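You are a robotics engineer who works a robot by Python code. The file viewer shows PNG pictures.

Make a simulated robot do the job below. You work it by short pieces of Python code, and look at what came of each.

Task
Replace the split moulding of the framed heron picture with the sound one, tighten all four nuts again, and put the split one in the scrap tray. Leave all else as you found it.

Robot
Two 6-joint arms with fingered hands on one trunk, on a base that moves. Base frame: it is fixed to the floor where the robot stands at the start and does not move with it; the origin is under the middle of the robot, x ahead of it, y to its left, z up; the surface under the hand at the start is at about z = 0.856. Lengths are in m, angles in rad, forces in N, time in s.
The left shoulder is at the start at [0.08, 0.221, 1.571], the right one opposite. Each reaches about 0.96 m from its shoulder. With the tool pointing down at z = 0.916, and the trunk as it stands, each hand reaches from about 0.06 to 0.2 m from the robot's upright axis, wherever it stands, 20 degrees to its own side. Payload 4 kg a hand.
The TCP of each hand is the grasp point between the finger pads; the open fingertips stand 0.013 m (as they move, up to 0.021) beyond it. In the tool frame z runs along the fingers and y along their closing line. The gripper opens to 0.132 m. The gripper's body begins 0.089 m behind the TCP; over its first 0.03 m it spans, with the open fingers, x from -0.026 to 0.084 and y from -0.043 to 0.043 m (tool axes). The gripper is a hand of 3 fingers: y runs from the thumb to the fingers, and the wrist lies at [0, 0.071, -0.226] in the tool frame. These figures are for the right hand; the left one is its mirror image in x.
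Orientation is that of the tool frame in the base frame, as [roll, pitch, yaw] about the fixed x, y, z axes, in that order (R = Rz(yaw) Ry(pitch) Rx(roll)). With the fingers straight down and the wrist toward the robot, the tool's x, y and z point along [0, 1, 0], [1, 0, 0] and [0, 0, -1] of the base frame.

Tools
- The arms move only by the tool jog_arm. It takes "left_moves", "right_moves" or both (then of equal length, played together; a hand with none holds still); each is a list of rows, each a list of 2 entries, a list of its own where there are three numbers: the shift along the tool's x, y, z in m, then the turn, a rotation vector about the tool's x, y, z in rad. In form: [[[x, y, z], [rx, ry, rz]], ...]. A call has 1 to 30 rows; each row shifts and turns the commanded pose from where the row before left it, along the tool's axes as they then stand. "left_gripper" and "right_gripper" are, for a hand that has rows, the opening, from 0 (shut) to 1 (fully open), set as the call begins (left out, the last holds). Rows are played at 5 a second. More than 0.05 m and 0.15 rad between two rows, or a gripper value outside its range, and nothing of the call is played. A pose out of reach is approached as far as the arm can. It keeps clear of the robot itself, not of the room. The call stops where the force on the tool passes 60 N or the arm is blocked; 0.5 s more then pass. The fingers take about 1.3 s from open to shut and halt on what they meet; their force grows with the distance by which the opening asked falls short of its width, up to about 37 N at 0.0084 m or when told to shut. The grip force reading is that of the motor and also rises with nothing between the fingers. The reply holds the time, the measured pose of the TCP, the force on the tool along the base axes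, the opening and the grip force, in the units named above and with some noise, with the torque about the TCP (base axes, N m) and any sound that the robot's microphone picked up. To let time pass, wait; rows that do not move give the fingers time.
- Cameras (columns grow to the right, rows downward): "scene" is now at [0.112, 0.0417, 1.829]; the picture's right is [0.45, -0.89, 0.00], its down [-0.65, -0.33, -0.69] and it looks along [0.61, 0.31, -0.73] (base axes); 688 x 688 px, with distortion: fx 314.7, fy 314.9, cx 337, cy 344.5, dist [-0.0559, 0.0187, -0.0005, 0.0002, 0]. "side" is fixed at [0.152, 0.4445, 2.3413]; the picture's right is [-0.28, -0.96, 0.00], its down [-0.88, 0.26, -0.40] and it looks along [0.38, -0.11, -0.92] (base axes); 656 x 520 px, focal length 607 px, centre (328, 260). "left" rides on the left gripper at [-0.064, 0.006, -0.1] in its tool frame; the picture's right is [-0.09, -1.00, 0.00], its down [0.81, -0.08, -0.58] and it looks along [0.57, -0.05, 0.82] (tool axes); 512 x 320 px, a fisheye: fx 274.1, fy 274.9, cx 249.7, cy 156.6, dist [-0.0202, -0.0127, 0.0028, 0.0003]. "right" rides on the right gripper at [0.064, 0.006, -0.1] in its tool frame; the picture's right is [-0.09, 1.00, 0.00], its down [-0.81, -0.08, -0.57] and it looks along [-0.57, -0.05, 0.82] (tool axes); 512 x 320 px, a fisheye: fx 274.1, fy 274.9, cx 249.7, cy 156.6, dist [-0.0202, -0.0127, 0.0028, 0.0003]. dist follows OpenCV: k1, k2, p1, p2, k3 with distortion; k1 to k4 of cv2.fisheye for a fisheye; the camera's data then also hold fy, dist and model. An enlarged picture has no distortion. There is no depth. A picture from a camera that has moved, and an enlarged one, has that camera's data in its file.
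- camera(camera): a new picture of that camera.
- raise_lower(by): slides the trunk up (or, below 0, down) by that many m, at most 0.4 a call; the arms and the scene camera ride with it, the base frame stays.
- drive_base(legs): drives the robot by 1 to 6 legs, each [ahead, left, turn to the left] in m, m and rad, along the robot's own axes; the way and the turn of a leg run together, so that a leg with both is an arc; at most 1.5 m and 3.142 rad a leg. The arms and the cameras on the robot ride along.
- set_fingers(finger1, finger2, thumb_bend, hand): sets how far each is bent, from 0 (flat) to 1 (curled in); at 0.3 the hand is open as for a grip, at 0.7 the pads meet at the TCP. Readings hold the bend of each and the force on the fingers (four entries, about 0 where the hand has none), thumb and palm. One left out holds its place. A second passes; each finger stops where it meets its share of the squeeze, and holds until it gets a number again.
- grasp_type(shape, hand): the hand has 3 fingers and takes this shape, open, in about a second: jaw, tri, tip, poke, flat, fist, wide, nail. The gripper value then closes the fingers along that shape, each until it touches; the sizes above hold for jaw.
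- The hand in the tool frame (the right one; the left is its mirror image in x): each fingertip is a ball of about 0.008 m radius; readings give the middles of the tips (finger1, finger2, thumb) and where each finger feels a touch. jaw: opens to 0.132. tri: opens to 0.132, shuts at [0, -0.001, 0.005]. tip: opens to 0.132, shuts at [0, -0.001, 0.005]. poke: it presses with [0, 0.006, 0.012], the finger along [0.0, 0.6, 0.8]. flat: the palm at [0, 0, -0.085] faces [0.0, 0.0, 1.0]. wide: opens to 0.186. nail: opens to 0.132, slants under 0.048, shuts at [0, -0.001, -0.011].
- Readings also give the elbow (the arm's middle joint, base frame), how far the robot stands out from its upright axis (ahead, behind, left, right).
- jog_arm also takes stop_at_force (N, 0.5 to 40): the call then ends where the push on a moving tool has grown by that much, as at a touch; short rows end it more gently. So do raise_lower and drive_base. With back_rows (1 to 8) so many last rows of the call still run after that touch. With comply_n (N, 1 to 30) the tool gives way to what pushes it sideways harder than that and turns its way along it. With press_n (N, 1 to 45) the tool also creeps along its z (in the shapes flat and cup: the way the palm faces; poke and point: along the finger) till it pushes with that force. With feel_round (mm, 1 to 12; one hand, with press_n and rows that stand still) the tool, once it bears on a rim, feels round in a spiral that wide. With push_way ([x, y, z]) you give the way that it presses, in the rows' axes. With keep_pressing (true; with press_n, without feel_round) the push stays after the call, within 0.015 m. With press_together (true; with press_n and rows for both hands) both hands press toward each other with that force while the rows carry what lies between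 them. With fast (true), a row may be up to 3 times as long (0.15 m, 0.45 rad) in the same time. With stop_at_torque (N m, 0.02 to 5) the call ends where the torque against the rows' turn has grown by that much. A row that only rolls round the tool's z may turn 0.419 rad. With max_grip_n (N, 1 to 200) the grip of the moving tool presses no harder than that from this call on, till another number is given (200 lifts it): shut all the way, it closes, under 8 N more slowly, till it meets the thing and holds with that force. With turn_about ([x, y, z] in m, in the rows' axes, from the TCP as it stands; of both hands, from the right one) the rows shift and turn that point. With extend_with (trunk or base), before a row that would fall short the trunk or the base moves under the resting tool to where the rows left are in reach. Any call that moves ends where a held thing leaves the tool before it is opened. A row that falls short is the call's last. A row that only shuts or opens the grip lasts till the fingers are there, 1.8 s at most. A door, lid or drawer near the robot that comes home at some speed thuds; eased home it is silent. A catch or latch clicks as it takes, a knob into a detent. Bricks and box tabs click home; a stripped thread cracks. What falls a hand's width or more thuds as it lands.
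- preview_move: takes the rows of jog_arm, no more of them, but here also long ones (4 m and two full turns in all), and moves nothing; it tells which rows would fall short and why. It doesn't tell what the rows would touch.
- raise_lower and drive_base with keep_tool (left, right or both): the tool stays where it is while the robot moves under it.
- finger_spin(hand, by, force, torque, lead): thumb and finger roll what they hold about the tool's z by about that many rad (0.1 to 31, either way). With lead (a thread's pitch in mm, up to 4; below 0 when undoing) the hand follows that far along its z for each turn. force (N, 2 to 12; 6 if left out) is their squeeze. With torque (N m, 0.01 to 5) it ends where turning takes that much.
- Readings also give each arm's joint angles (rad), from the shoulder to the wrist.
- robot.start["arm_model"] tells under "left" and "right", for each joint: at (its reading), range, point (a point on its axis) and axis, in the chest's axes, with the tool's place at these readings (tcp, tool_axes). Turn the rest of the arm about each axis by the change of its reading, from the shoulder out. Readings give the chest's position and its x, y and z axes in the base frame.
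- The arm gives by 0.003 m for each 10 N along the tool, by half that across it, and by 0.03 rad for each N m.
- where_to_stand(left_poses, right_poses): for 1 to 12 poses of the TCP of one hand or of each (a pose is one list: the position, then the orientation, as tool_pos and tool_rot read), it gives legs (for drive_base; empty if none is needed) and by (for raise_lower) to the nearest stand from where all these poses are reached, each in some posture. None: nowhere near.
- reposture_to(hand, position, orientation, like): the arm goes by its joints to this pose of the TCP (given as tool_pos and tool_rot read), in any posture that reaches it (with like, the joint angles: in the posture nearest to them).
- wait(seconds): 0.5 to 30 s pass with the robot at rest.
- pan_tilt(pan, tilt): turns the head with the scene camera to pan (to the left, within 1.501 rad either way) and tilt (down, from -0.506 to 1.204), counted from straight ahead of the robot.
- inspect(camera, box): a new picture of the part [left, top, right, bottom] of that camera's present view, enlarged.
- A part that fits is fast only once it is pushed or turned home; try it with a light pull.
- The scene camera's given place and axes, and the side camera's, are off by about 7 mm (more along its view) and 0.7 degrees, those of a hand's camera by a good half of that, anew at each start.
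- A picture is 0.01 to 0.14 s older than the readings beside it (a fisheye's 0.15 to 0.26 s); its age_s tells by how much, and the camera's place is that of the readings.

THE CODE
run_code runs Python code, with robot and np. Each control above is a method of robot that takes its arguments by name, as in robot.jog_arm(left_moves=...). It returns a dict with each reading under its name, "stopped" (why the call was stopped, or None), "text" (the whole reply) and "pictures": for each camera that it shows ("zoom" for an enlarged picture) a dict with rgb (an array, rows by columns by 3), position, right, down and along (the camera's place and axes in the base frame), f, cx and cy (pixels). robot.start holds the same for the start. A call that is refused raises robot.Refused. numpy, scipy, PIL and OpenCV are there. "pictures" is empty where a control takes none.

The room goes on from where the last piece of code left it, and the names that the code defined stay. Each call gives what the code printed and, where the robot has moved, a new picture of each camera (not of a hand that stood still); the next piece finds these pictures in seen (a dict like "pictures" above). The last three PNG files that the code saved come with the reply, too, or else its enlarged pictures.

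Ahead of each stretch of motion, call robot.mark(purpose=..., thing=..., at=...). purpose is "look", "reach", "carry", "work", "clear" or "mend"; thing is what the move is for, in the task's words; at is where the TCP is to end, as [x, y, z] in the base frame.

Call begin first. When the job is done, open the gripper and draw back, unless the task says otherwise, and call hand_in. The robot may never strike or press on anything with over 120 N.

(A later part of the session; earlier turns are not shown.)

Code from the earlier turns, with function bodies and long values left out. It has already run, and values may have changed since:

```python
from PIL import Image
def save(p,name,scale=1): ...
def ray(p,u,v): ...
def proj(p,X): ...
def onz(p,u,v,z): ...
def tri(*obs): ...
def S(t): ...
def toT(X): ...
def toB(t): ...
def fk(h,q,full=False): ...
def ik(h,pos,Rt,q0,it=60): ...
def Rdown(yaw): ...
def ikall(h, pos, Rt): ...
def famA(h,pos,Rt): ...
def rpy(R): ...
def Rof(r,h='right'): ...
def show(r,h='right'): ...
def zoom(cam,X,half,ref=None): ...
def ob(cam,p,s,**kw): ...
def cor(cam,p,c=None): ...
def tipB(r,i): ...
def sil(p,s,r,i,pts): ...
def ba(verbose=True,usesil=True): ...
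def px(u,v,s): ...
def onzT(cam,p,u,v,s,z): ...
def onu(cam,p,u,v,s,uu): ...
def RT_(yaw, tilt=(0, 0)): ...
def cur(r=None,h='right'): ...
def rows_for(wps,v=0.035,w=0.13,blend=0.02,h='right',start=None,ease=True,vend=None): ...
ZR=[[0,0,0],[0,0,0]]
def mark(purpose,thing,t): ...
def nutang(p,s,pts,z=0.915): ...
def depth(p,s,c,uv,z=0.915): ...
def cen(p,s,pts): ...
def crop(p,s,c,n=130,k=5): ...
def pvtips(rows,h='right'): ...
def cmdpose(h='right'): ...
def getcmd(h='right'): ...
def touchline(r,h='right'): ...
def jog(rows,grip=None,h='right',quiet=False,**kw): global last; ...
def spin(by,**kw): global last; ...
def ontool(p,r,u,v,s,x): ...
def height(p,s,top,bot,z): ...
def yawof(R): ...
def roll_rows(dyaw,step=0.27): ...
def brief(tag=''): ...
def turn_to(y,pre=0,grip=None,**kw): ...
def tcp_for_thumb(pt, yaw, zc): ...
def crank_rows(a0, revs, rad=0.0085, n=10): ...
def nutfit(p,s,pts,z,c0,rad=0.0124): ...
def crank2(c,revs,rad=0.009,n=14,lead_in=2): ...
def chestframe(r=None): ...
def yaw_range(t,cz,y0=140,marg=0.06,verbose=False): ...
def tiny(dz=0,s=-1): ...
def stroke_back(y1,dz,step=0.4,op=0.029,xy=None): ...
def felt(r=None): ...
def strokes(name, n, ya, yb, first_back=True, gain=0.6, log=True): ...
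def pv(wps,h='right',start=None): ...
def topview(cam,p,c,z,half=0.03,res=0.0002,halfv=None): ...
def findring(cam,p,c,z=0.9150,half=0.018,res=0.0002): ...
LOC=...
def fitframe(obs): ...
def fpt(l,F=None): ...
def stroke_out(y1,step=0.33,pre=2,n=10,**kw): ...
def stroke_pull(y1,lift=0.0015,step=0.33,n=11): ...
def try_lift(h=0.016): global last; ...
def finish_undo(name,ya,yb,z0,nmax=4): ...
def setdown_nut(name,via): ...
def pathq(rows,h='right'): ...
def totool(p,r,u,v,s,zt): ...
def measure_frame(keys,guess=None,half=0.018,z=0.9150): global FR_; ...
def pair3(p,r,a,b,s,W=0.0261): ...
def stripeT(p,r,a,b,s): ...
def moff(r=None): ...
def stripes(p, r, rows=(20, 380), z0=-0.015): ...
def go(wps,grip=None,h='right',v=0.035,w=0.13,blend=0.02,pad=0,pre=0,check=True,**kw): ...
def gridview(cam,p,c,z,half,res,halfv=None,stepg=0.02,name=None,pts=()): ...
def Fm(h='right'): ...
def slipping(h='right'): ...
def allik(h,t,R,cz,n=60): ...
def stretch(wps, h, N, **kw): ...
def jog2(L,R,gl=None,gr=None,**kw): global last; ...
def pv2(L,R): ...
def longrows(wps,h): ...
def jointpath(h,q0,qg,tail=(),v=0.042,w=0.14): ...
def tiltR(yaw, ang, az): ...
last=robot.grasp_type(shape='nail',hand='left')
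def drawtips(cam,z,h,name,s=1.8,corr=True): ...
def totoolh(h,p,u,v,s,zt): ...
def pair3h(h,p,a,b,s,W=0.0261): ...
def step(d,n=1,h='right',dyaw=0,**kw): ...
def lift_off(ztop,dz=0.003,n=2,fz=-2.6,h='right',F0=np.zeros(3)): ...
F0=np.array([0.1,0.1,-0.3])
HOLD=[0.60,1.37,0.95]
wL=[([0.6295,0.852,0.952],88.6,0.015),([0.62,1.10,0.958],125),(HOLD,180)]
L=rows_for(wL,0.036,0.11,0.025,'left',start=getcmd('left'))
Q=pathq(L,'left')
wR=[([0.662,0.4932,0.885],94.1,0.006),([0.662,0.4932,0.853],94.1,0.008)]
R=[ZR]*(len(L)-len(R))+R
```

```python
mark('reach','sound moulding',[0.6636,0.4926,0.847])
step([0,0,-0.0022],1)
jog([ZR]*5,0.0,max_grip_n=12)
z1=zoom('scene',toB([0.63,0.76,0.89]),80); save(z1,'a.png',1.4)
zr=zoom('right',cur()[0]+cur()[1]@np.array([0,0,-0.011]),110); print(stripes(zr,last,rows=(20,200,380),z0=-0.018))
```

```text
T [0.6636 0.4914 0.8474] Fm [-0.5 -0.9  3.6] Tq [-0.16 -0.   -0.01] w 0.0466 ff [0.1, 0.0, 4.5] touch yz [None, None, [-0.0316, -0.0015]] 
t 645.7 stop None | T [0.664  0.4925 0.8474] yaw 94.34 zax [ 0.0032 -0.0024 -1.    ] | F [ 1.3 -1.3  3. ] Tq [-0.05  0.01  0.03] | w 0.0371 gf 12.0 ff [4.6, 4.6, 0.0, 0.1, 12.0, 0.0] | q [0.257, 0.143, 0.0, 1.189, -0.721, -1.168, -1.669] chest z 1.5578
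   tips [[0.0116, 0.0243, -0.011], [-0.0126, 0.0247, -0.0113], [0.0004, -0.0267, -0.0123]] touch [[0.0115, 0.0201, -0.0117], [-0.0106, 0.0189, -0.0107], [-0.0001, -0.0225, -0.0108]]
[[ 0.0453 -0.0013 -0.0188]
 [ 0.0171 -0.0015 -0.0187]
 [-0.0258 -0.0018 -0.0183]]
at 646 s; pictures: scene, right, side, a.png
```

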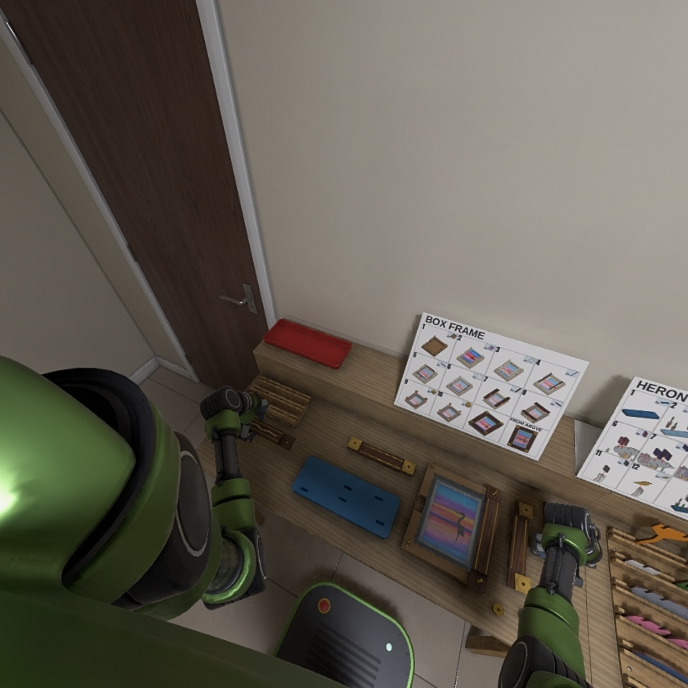

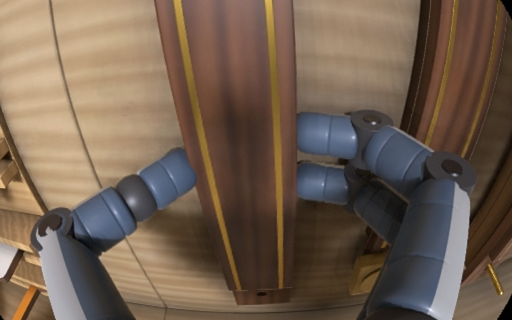

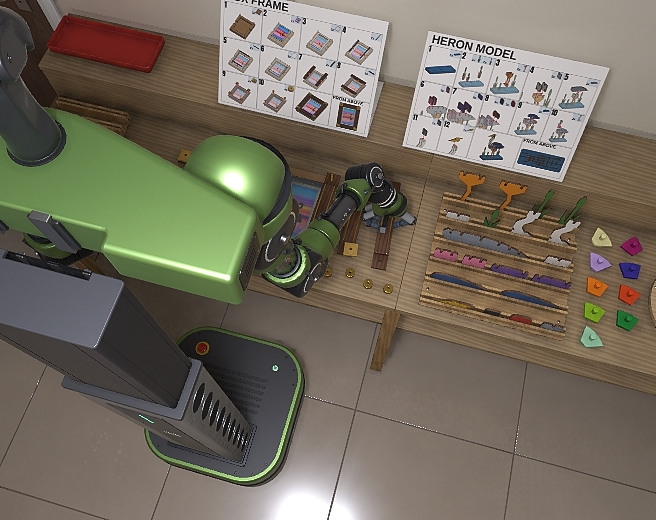

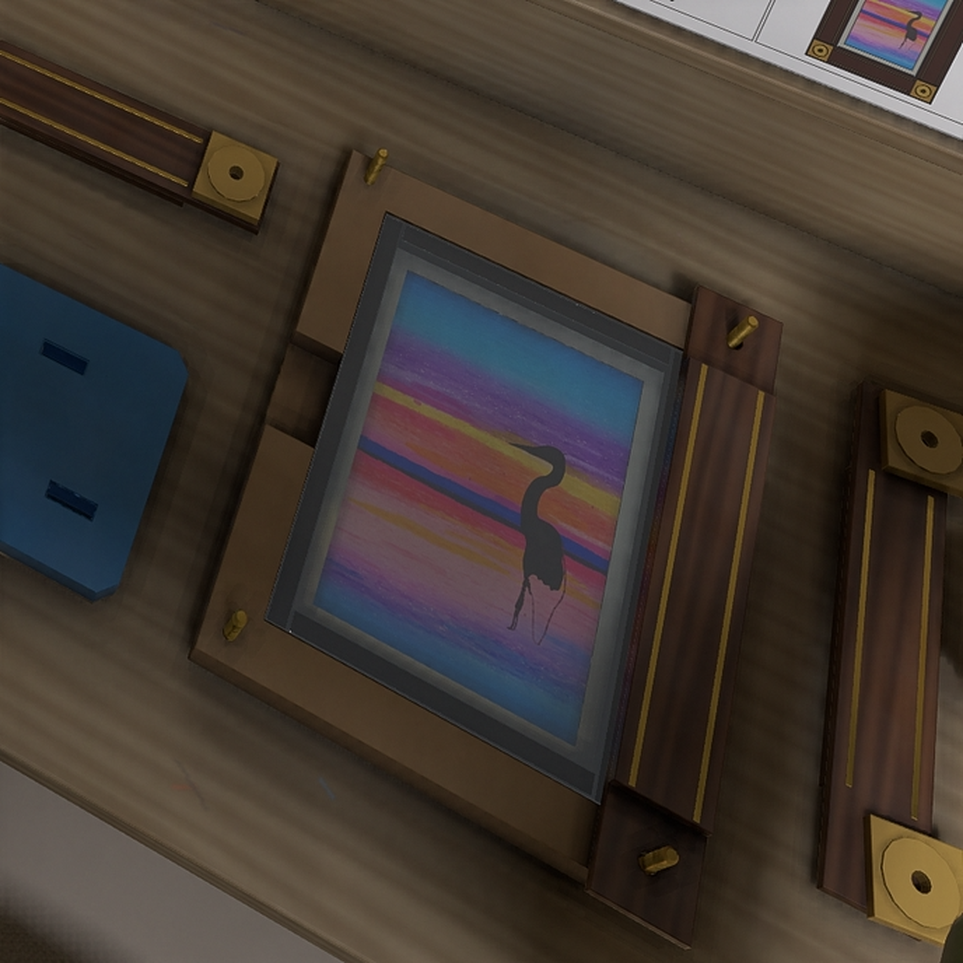

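```python
def studviews(keys,z=0.9146,half=0.012,res=0.00006,name='b.png',cam='scene',F=None):
    ims=[]
    for k in keys:
        g=fpt(LOC[k],F); zz=zoom(cam,toB([*g,z]),57 if cam=='scene' else 50)
        im=gridview(cam,zz,g,z,half,res,stepg=0.004,pts=[g]); a=np.array(im).astype(float); ims.append(np.clip(a*1.6,0,255).astype(np.uint8)); print(k,g)
    n=len(ims); out=np.hstack(ims) if n<3 else np.vstack([np.hstack(ims[:2]),np.hstack(ims[2:])])
    Image.fromarray(out).save(name)
studviews(['FL','FR','NL','NR'])
```

```text
FL [0.7456 0.8458]
FR [0.7418 0.6658]
NL [0.5156 0.8506]
NR [0.5118 0.6706]
at 646 s; pictures: b.png
```

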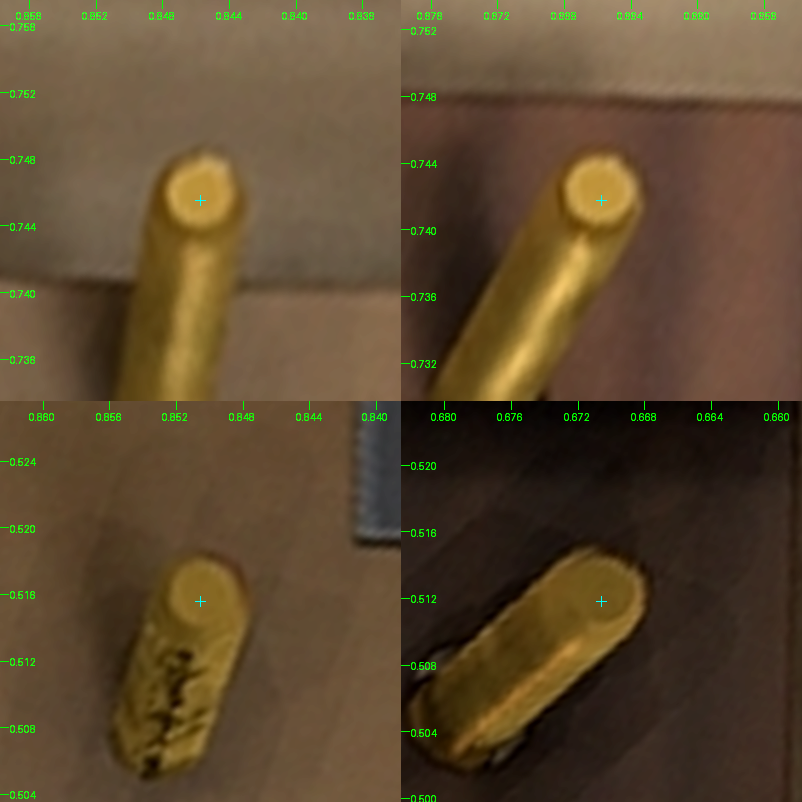

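```python
FR_=np.array([0.6292,0.7582,np.radians(-1.2)])
c=np.array([0.630,0.8495])
wps=[([0.6636,0.4935,0.90],94.1,0.015),([0.655,0.56,0.95],93.5,0.03),([*c,0.945],89.2,0.032),([*c,0.918],89.2,0.012)]
rows=rows_for(wps,start=getcmd(),blend=0.03); Q=pathq(rows); print(Q.round(2)); print(robot.preview_move(right_moves=rows)['text'][:300])
```

```text
[[ 0.25  0.15  1.2  -0.72 -1.18 -1.68  0.    0.82]
 [ 0.25  0.13  1.26 -0.7  -1.22 -1.71  0.    0.78]
 [ 0.25  0.12  1.32 -0.69 -1.26 -1.74  0.    0.75]
 [ 0.24  0.11  1.37 -0.69 -1.3  -1.76  0.    0.71]
 [ 0.2   0.09  1.46 -0.68 -1.38 -1.77  0.    0.63]
 [ 0.14  0.06  1.54 -0.69 -1.46 -1.76  0.    0.55]
 [ 0.08  0.04  1.6  -0.69 -1.53 -1.73  0.    0.48]
 [ 0.01  0.03  1.62 -0.7  -1.59 -1.67  0.    0.41]
 [-0.07  0.03  1.62 -0.7  -1.65 -1.61  0.    0.36]
 [-0.15  0.03  1.62 -0.7  -1.7  -1.54  0.    0.31]
 [-0.22  0.04  1.6  -0.7  -1.75 -1.48  0.    0.26]
 [-0.3   0.06  1.58 -0.69 -1.8  -1.41  0.    0.21]
 [-0.37  0.08  1.56 -0.68 -1.85 -1.34  0.    0.16]
 [-0.44  0.11  1.52 -0.66 -1.89 -1.27  0.    0.12]
 [-0.51  0.14  1.48 -0.65 -1.93 -1.2   0.    0.08]
 [-0.57  0.18  1.43 -0.62 -1.96 -1.14  0.    0.05]
 [-0.59  0.2   1.37 -0.61 -1.94 -1.09  0.    0.06]
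 [-0.59  0.2   1.33 -0.6  -1.92 -1.07  0.    0.09]
 [-0.59  0.21  1.31 -0.6  -1.9  -1.06  0.    0.11]]
every row is in reach
right fingertips at the last pose, as now bent (base frame): [[0.983, 0.426, 0.929], [1.003, 0.413, 0.929], [0.965, 0.376, 0.931]]
at 646 s; pictures: scene, side
```

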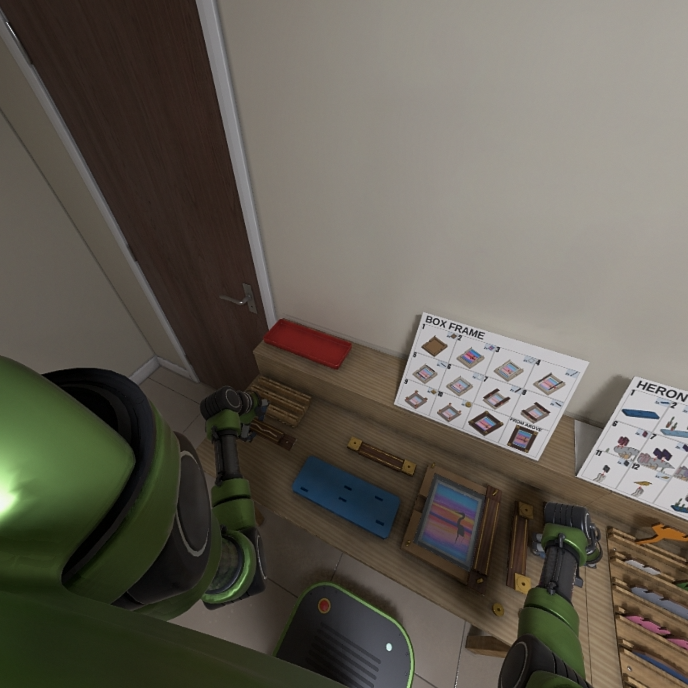

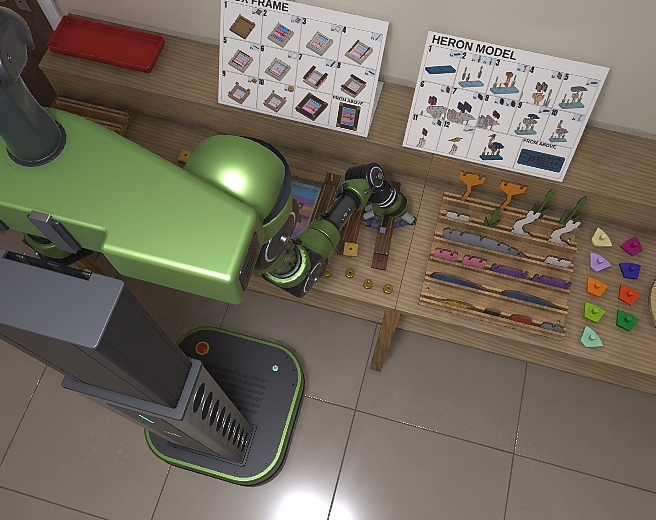

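```python
mark('carry','sound moulding',[*c,0.876])
go([([0.6636,0.4928,0.868],94.1)],v=0.008)
if not slipping():
    go([([0.6636,0.4935,0.905],94.1,0.022),([0.655,0.56,0.945],93.5,0.03),([*c,0.938],89.2,0.032),([*c,0.918],89.2,0.01)],blend=0.025,pad=2)
    zr=zoom('right',cur()[0]+cur()[1]@np.array([0,0,-0.011]),110); s=stripes(zr,last,rows=(20,200,380),z0=-0.018); print(s)
    studviews(['FL','NL'],z=0.918+0.0105,half=0.024,res=0.0001)
```

```text
t 646.9 stop None | T [0.6621 0.4935 0.8677] yaw 94.22 zax [ 0.004  -0.0003 -1.    ] | F [ 0.1  0.4 -1. ] Tq [-0.01 -0.01  0.  ] | w 0.0372 gf 11.6 ff [4.8, 4.8, 0.0, 0.1, 9.7, 0.0] | q [0.255, 0.119, 0.0, 1.281, -0.702, -1.222, -1.716] chest z 1.5569
   tips [[0.0116, 0.0257, -0.011], [-0.0126, 0.0247, -0.0113], [0.0004, -0.0267, -0.0123]] touch [[0.0123, 0.02, -0.0109], [-0.0114, 0.019, -0.0108], [0.0001, -0.0198, -0.0135]]
t 651.1 stop None | T [0.6315 0.8507 0.9173] yaw 89.18 zax [-0.002  -0.0006 -1.    ] | F [-1.   0.5 -1. ] Tq [-0.   -0.04 -0.04] | w 0.0369 gf 11.9 ff [4.4, 5.1, 0.1, 0.1, 9.7, 0.0] | q [-0.593, 0.197, 0.0, 1.328, -0.595, -1.908, -1.061] chest z 1.5579
   tips [[0.0126, 0.025, -0.0105], [-0.0123, 0.0248, -0.0114], [0.0004, -0.0267, -0.0123]] touch [[0.0121, 0.0197, -0.0107], [-0.0109, 0.0192, -0.0122], [0.0002, -0.0212, -0.0133]]
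[[ 0.0452 -0.0014 -0.02  ]
 [ 0.0174 -0.0015 -0.0195]
 [-0.025  -0.0016 -0.0188]]
FL [0.7461 0.8458]
NL [0.5161 0.8506]
at 651 s; pictures: scene, right, side, b.png
```

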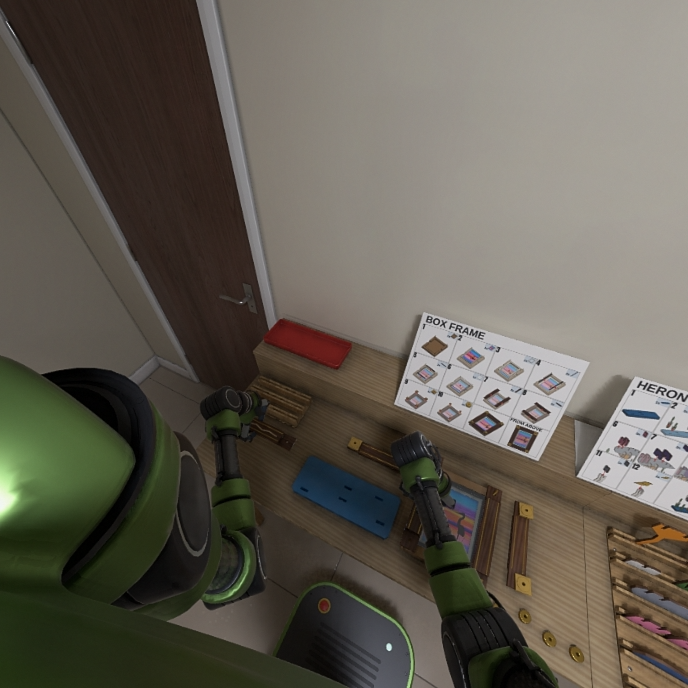

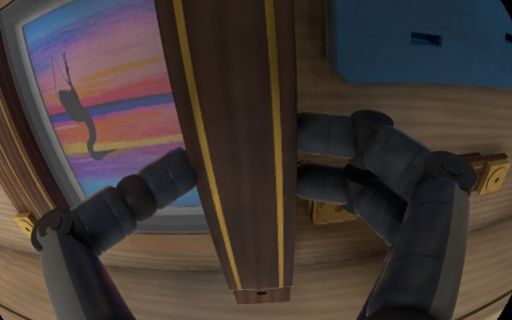

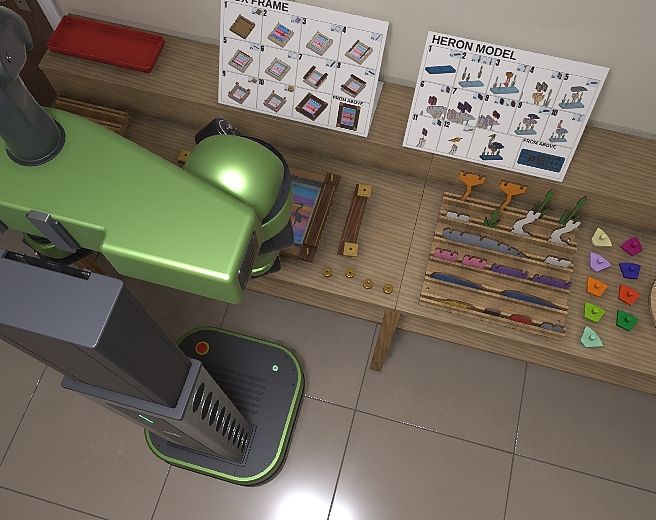

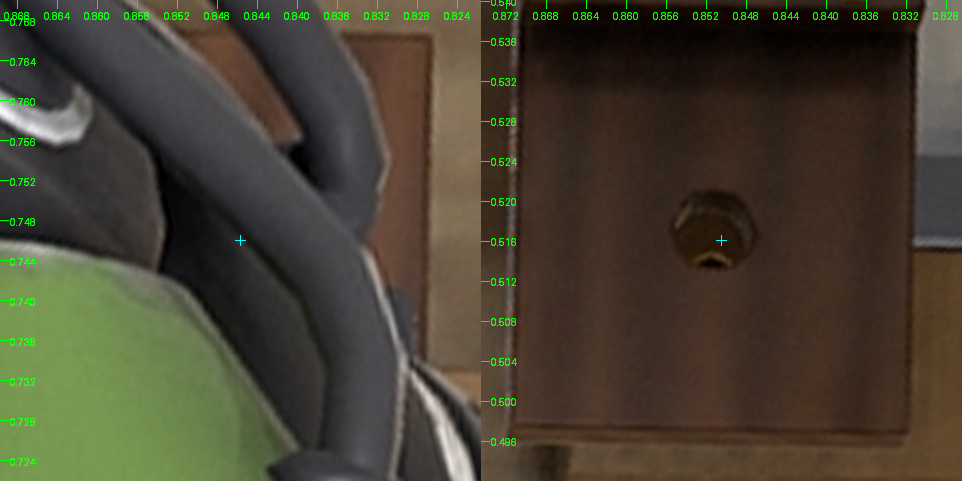

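```python
c=np.array([0.6293,0.8488])
go([([*c,0.915],89.2),([*c,0.900],89.2)],v=0.003,blend=0.001,stop_at_force=2.5,check=False)
print(Fm())
if not last['stopped']:
    F=Fm(); c+=np.clip(F[:2]/4000*(np.abs(F[:2])>0.8),-0.001,0.001)
    go([([*c,0.872],89.2)],v=0.004,stop_at_force=3,check=False)
print(toT(getcmd()[0]))
zr=zoom('right',cur()[0]+cur()[1]@np.array([-0.04,0,-0.011]),140)
```

```text
t 653.4 stop None | T [0.6313 0.8495 0.8998] yaw 89.18 zax [-0.004  -0.0005 -1.    ] | F [ 0.4 -0.7 -0.4] Tq [-0.01 -0.01 -0.02] | w 0.0369 gf 12.5 ff [4.4, 5.2, 0.1, 0.0, 9.6, 0.0] | q [-0.592, 0.202, 0.0, 1.271, -0.586, -1.864, -1.031] chest z 1.5579
   tips [[0.0126, 0.025, -0.0105], [-0.0123, 0.0248, -0.0114], [0.0004, -0.0267, -0.0123]] touch [[0.0119, 0.0191, -0.0107], [-0.0112, 0.0186, -0.012], [-0.0001, -0.0204, -0.0129]]
[ 0.4156 -0.6836 -0.4   ]
t 655.8 stop stopped in row 9 (right hand): the force on the tool changed by as much as was asked; the commanded pose now lies on the row's line, as far along as the tool got | T [0.6304 0.8495 0.8766] yaw 89.18 zax [-0.004  -0.0005 -1.    ] | F [ 1.4 -0.2 -0.1] Tq [-0.01  0.    0.01] | w 0.0368 gf 12.0 ff [4.8, 4.9, 0.0, 0.0, 10.3, 0.1] | q [-0.595, 0.218, 0.0, 1.178, -0.574, -1.801, -0.986] chest z 1.5579
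   tips [[0.0126, 0.025, -0.0105], [-0.012, 0.025, -0.0116], [0.0004, -0.0267, -0.0123]] touch [[0.0129, 0.0191, -0.0104], [-0.011, 0.0192, -0.0106], [-0.0004, -0.0211, -0.0132]]
   >> ["stopped in row 9 (right hand): the force on the tool changed by as much as was asked; the commanded pose now lies on the row's line, as far along as the tool got"]
[0.6293 0.8488 0.8763]
at 656 s; pictures: scene, right, side, 842_zoom.png
```

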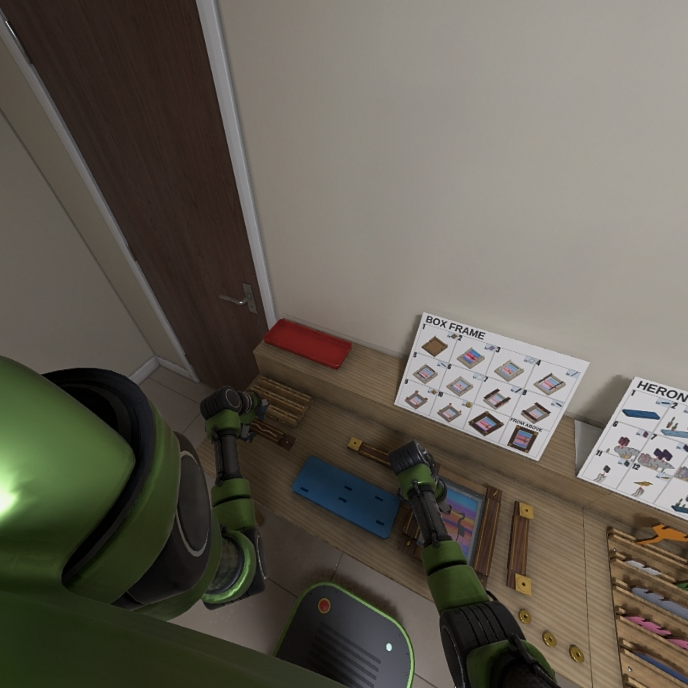

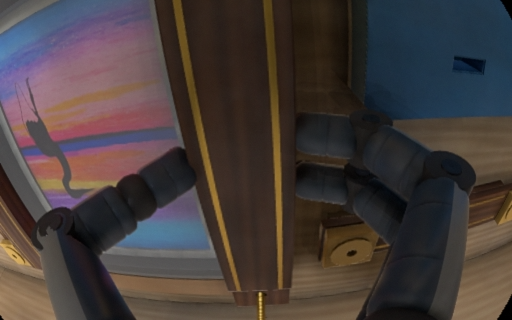

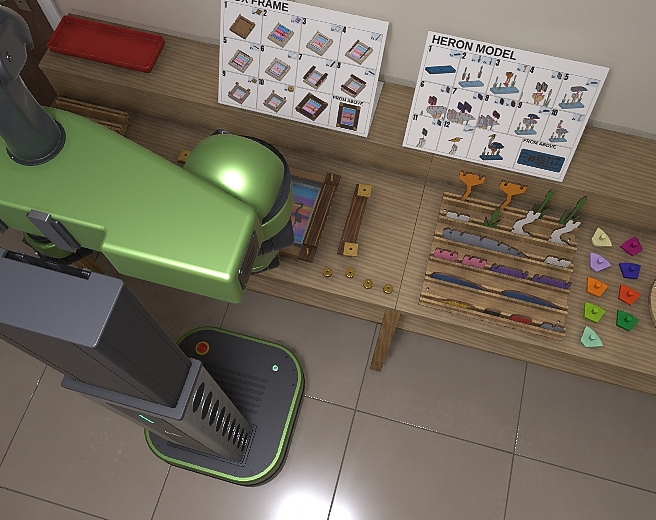

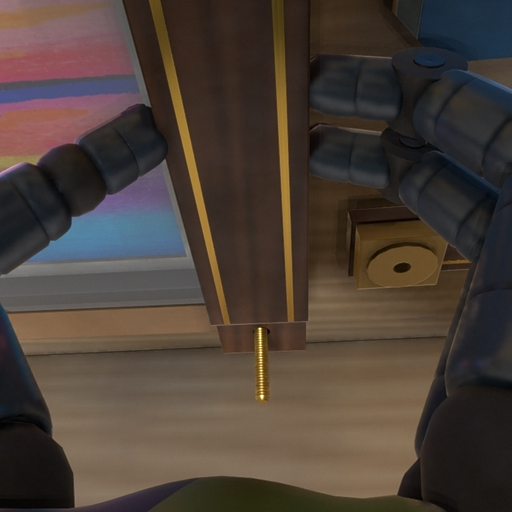

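```python
mark('clear','sound moulding',[*c,0.93])
go([([*c,0.905],89.2)],grip=0.047,pre=3,v=0.016)
mark('reach','far short moulding',[0.7205,1.0,0.847])
go([([0.635,0.86,0.935],95),([0.705,0.975,0.935],165),([0.7205,1.0,0.885],180,0.025)],grip=0.046,blend=0.03,v=0.04,w=0.145,pad=2)
zr=zoom('right',cur()[0]+cur()[1]@np.array([0,0,0.01]),110); s=stripes(zr,last,rows=(20,200,380),z0=0.019); print(s,[toT(cur()[0]+cur()[1]@x) for x in s])
def ptviews(pts,z,half=0.026,res=0.00012,name='b.png',cam='scene',gain=1.6):
    ims=[]
    for g in pts:
        zz=zoom(cam,toB([*g,z]),57 if cam=='scene' else 50)
        im=gridview(cam,zz,g,z,half,res,stepg=0.005,pts=[g]); a=np.array(im).astype(float); ims.append(np.clip(a*gain,0,255).astype(np.uint8))
    n=len(ims); out=np.hstack(ims) if n<3 else np.vstack([np.hstack(ims[:2]),np.hstack(ims[2:])])
    Image.fromarray(out).save(name)
ptviews([(0.7205,1.09),(0.7205,0.91)],0.8503+0.0245)
```

```text
t 658.1 stop None | T [0.6299 0.8495 0.9059] yaw 89.18 zax [-0.002  -0.0006 -1.    ] | F [-1.1 -0.2  0. ] Tq [-0.03 -0.02  0.  ] | w 0.0466 gf 0.1 ff [0.1, 0.0, 0.0, 0.0, 0.1, 0.1] | q [-0.593, 0.197, 0.0, 1.295, -0.59, -1.88, -1.042] chest z 1.5579
t 661.2 stop None | T [0.7219 0.9978 0.8858] yaw -179.94 zax [ 0.0006 -0.002  -1.    ] | F [-0.1  0.6  0. ] Tq [ 0.05 -0.    0.  ] | w 0.0466 gf 0.1 ff [0.0, 0.0, 0.1, 0.0, 0.1, 0.1] | q [-0.7, 0.419, 0.0, 0.915, -0.583, -0.848, -2.168] chest z 1.5572
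[[ 0.0478 -0.0023  0.022 ]
 [ 0.0104 -0.002   0.022 ]
 [-0.0446 -0.0013  0.0222]] [array([0.7243, 0.9501, 0.8639]), array([0.7238, 0.9874, 0.8638]), array([0.7231, 1.0424, 0.8635])]
at 661 s; pictures: scene, right, side, b.png
```

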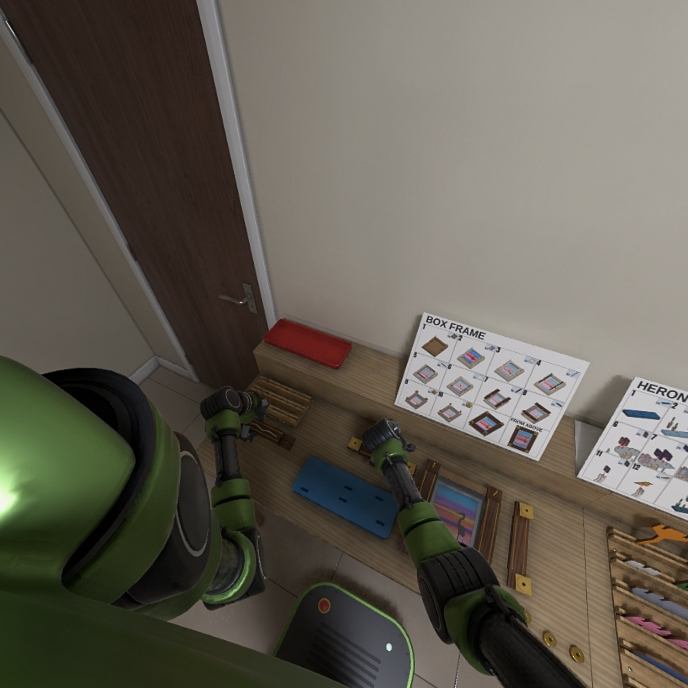

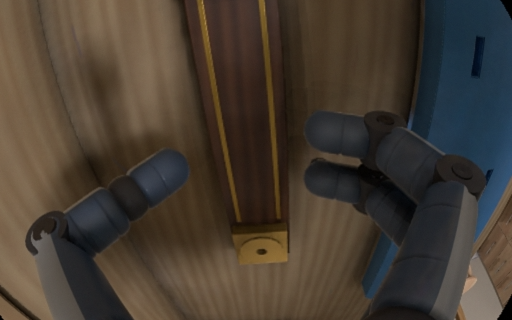

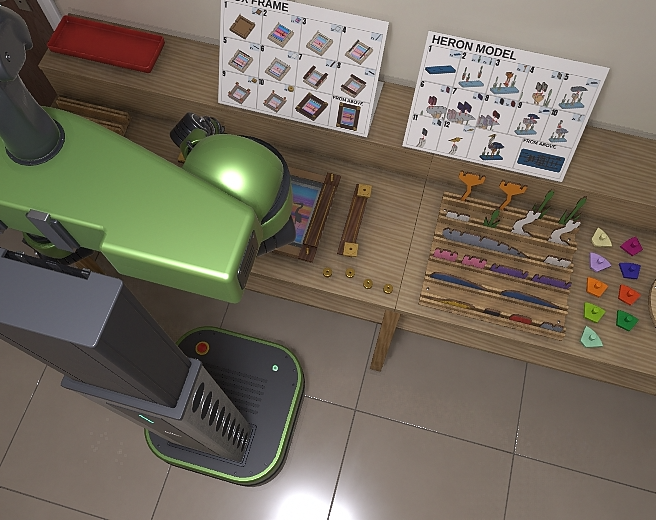

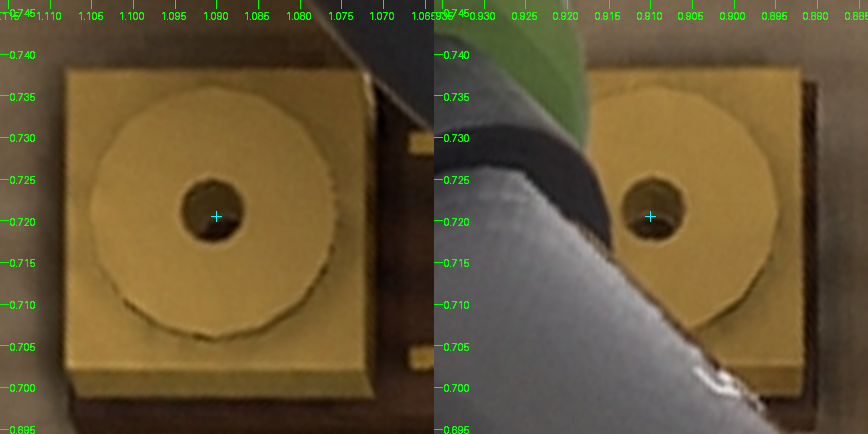

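```python
c=np.array([0.7212,1.0005])
go([([*c,0.853],180.3)],v=0.01)
go([([*c,0.843],180.3)],v=0.002,stop_at_force=2.0,check=False)
t=toT(getcmd()[0]); print(t)
step([0,0,0.8465-t[2]],1)
jog([ZR]*5,0.0,max_grip_n=12)
zr=zoom('right',cur()[0]+cur()[1]@np.array([0,0,-0.011]),110); print(stripes(zr,last,rows=(20,200,380),z0=-0.018))
mark('carry','far short moulding',[0.7442,0.7558,0.876])
go([([*c,0.868],180.3)],v=0.006,pad=1)
zr=zoom('right',cur()[0]+cur()[1]@np.array([0,0,-0.011]),110); print(stripes(zr,last,rows=(20,200,380),z0=-0.018))
```

```text
t 662.6 stop None | T [0.7212 0.9992 0.8513] yaw -180.00 zax [ 0.0026 -0.001  -1.    ] | F [ 0.7 -0.3  0.3] Tq [ 0.04 -0.01  0.02] | w 0.0466 gf 0.0 ff [0.0, 0.0, 0.1, 0.1, 0.0, 0.0] | q [-0.702, 0.489, 0.0, 0.689, -0.675, -0.723, -2.033] chest z 1.5572
t 664.2 stop stopped in row 6 (right hand): the force on the tool changed by as much as was asked; the commanded pose now lies on the row's line, as far along as the tool got | T [0.722  1.0013 0.8489] yaw 179.95 zax [ 0.0056 -0.002  -1.    ] | F [ 0.2 -1.4  3.9] Tq [ 0.02 -0.09 -0.04] | w 0.0461 gf 0.0 ff [0.0, 0.0, 0.0, 0.0, 2.6, 0.1] | q [-0.705, 0.501, 0.0, 0.656, -0.696, -0.709, -2.005] chest z 1.5572
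   tips [[0.0123, 0.0312, -0.0112], [-0.0119, 0.0311, -0.0115], [0.0002, -0.0317, -0.0123]] touch [None, None, [-0.001, -0.032, -0.0014]]
   >> ["stopped in row 6 (right hand): the force on the tool changed by as much as was asked; the commanded pose now lies on the row's line, as far along as the tool got"]
[0.7211 1.0003 0.849 ]
T [0.7222 1.0013 0.8487] Fm [-0.2 -0.6  6. ] Tq [ 0.01 -0.18  0.02] w 0.0461 ff [0.1, 0.0, 6.0] touch yz [None, None, [-0.0319, -0.0014]] 
t 666.9 stop None | T [0.7218 1.0006 0.8472] yaw -179.88 zax [ 0.0026 -0.001  -1.    ] | F [1.1 1.6 2.3] Tq [ 0.02 -0.05  0.  ] | w 0.0354 gf 11.9 ff [4.6, 4.6, 0.0, 0.0, 12.1, 0.0] | q [-0.703, 0.506, 0.0, 0.644, -0.7, -0.702, -2.004] chest z 1.557
   tips [[0.0129, 0.0254, -0.0106], [-0.0127, 0.0252, -0.0113], [-0.0003, -0.0259, -0.0132]] touch [[0.0122, 0.02, -0.0119], [-0.0119, 0.0201, -0.0125], [-0.0001, -0.0209, -0.011]]
[[ 0.0458 -0.     -0.0199]
 [ 0.0178  0.0001 -0.0198]
 [-0.0246  0.0003 -0.0198]]
t 668.2 stop None | T [0.7212 1.0008 0.8687] yaw 179.95 zax [ 0.0006 -0.002  -1.    ] | F [-0.  -0.4 -0.9] Tq [-0.02 -0.   -0.03] | w 0.0352 gf 11.8 ff [4.9, 4.9, 0.0, 0.0, 9.6, 0.0] | q [-0.703, 0.45, 0.0, 0.806, -0.627, -0.785, -2.101] chest z 1.557
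   tips [[0.0129, 0.0254, -0.0106], [-0.0127, 0.0252, -0.0113], [-0.0003, -0.0259, -0.0132]] touch [[0.0123, 0.0198, -0.0118], [-0.0126, 0.0192, -0.0124], [-0.0001, -0.0206, -0.0125]]
[[ 0.0453  0.0005 -0.0183]
 [ 0.0165  0.0007 -0.0181]
 [-0.0273  0.001  -0.0179]]
at 668 s; pictures: scene, right, left, side, 862_zoom.png, 865_zoom.png
```

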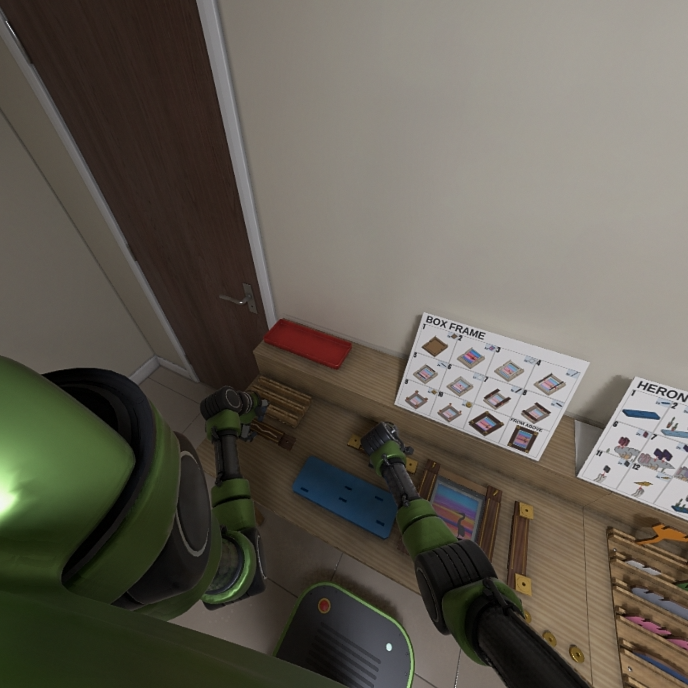

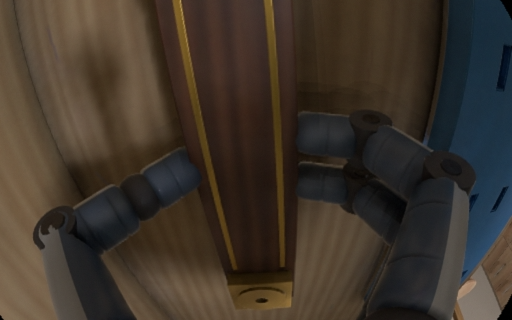

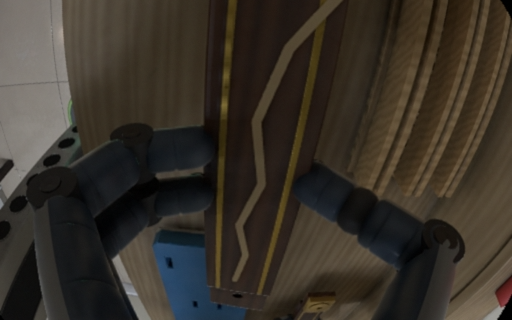

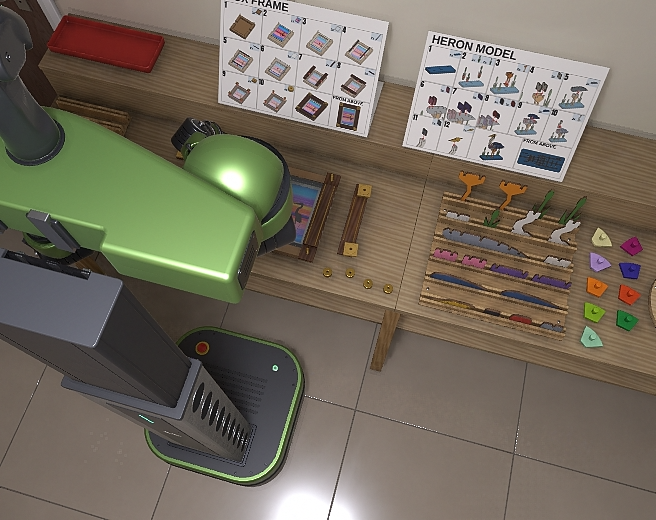

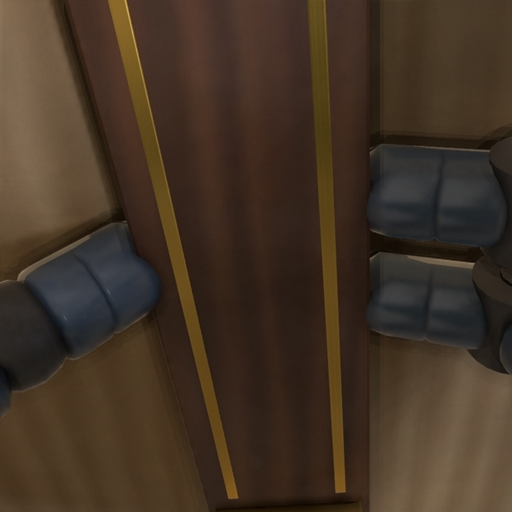

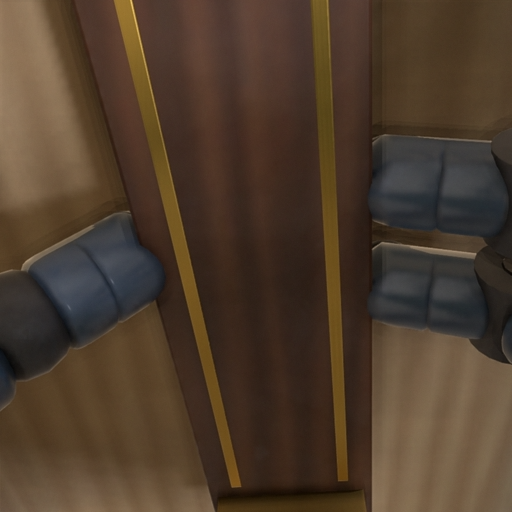

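```python
show(last,'left'); print(last['left_fingertips'],last.get('left_touch'),last['left_bend'],last['right_bend'])
PL,RL=cur(h='left'); zl=zoom('left',PL+RL@np.array([0,0,-0.011]),110); save(zl,'a.png',1.8)
z2=zoom('scene',toB([0.6,1.37,0.9]),90); save(z2,'b.png')
```

```text
t 668.2 stop None | T [0.5996 1.3704 0.9493] yaw 179.83 zax [-0.0026  0.003  -1.    ] | F [ 0.1 -0.3 -1. ] Tq [-0.   -0.01  0.04] | w 0.0326 gf 11.9 ff [4.6, 4.2, 0.0, 0.0, 8.5, 0.0] | q [0.77, -0.028, 0.0, 1.693, 0.504, -1.168, 2.292] chest z 1.557
[[-0.0116, 0.0242, -0.0121], [0.0121, 0.024, -0.0128], [0.0001, -0.0229, -0.0128]] [[-0.0106, 0.0204, -0.0077], [0.0113, 0.0203, -0.0069], [-0.0001, -0.0202, -0.0132]] [0.66, 0.65, 0.48] [0.65, 0.65, 0.48]
at 668 s; pictures: a.png, b.png
```

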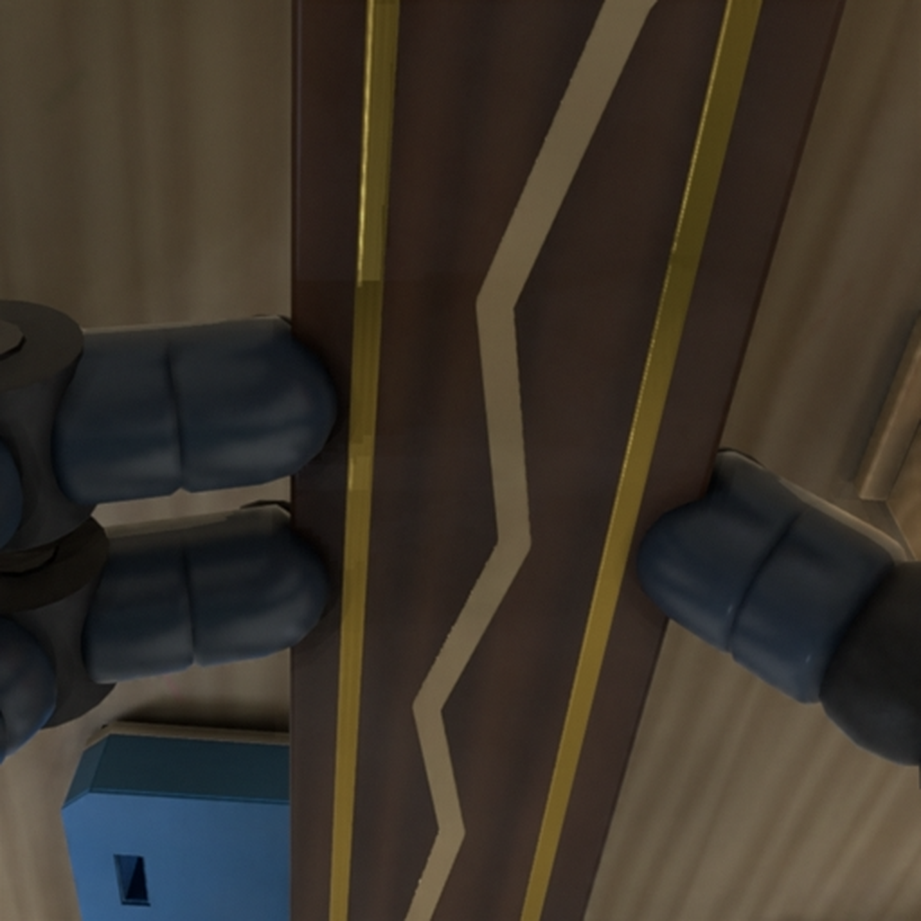

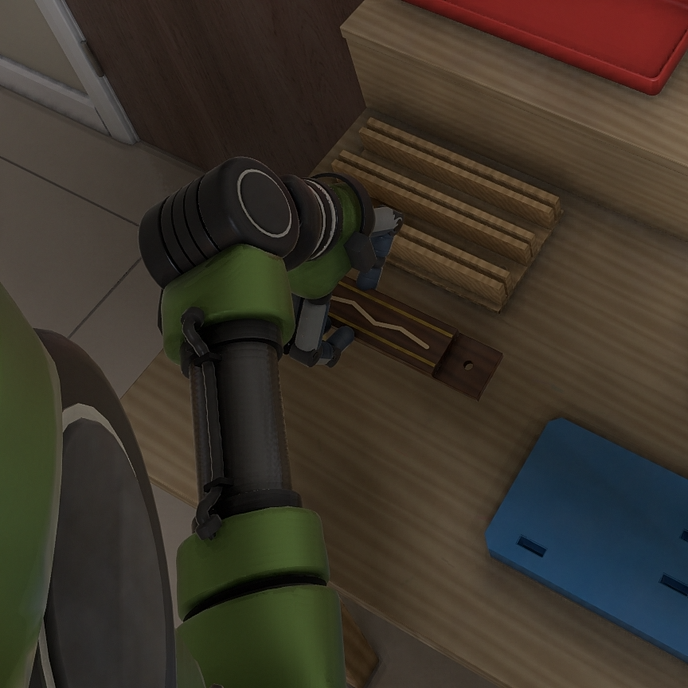

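```python
SPL=np.array([0.592,1.37])
c=np.array([0.7448,0.756])
mark('carry','far short moulding',[*c,0.876])
L=rows_for([([*SPL,0.862],180,0.016),([*SPL,0.8505],180,0.004)],h='left',start=getcmd('left'),blend=0.003)
R=rows_for([([0.7212,1.0005,0.93],180.3,0.018),([*c,0.93],179.2,0.026),([*c,0.908],179.2,0.01)],start=getcmd(),blend=0.016)
print(len(L),len(R),pathq(L,'left')[:,6:].round(3).T,pathq(R)[:,6:].round(3).T)
jog2(L,R+[ZR])
print(Fm('left'),last.get('left_touch'),last.get('right_touch'))
zr=zoom('right',cur()[0]+cur()[1]@np.array([0,0,-0.011]),110); s=stripes(zr,last,rows=(20,200,380),z0=-0.018); print(s)
zt=toT(getcmd()[0])[2]-s[1,2]+0.0085
ptviews([fpt(LOC['FL'])],zt,name='b.png'); ptviews([fpt(LOC['FR'])],zt,name='c.png',cam='side',gain=1.0); print(zt)
```

```text
10 16 [[0.    0.    0.    0.    0.    0.    0.    0.    0.    0.   ]
 [0.715 0.74  0.768 0.796 0.826 0.858 0.876 0.884 0.892 0.897]] [[0.    0.    0.    0.    0.    0.    0.    0.    0.    0.    0.    0.    0.    0.    0.    0.   ]
 [0.792 0.818 0.775 0.725 0.667 0.612 0.556 0.498 0.438 0.376 0.311 0.244 0.175 0.145 0.151 0.154]]
t 672.1 stop None | T [0.5926 1.3723 0.8515] yaw 179.83 zax [-0.0036  0.005  -1.    ] | F [-0.6 -1.9  4.4] Tq [0.02 0.13 0.  ] | w 0.0312 gf 12.2 ff [11.0, 6.1, 0.0, 0.1, 10.8, 0.0] | q [0.785, 0.005, 0.0, 1.368, 0.599, -0.927, 2.1] chest z 1.5579
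t 672.1 stop None | T [0.7465 0.7546 0.9075] yaw 179.15 zax [ 0.0004 -0.003  -1.    ] | F [ 0.3  0.8 -0.6] Tq [-0.   -0.04 -0.04] | w 0.0348 gf 12.0 ff [5.1, 4.3, 0.0, 0.0, 9.4, 0.0] | q [-0.208, 0.133, 0.0, 1.384, -0.192, -0.836, -2.848] chest z 1.5579
[-0.6063 -1.8901  4.4   ] [[-0.0126, 0.0179, -0.008], [0.0119, 0.0188, -0.005], [0.0, -0.0215, -0.0116]] [[0.0107, 0.0189, -0.0114], [-0.0115, 0.0193, -0.0107], [-0.0003, -0.0206, -0.0133]]
[[ 0.0446 -0.0013 -0.0179]
 [ 0.0163 -0.0012 -0.0177]
 [-0.0262 -0.0008 -0.0177]]
0.9341928857559793
at 672 s; pictures: scene, right, left, side, b.png, c.png
```

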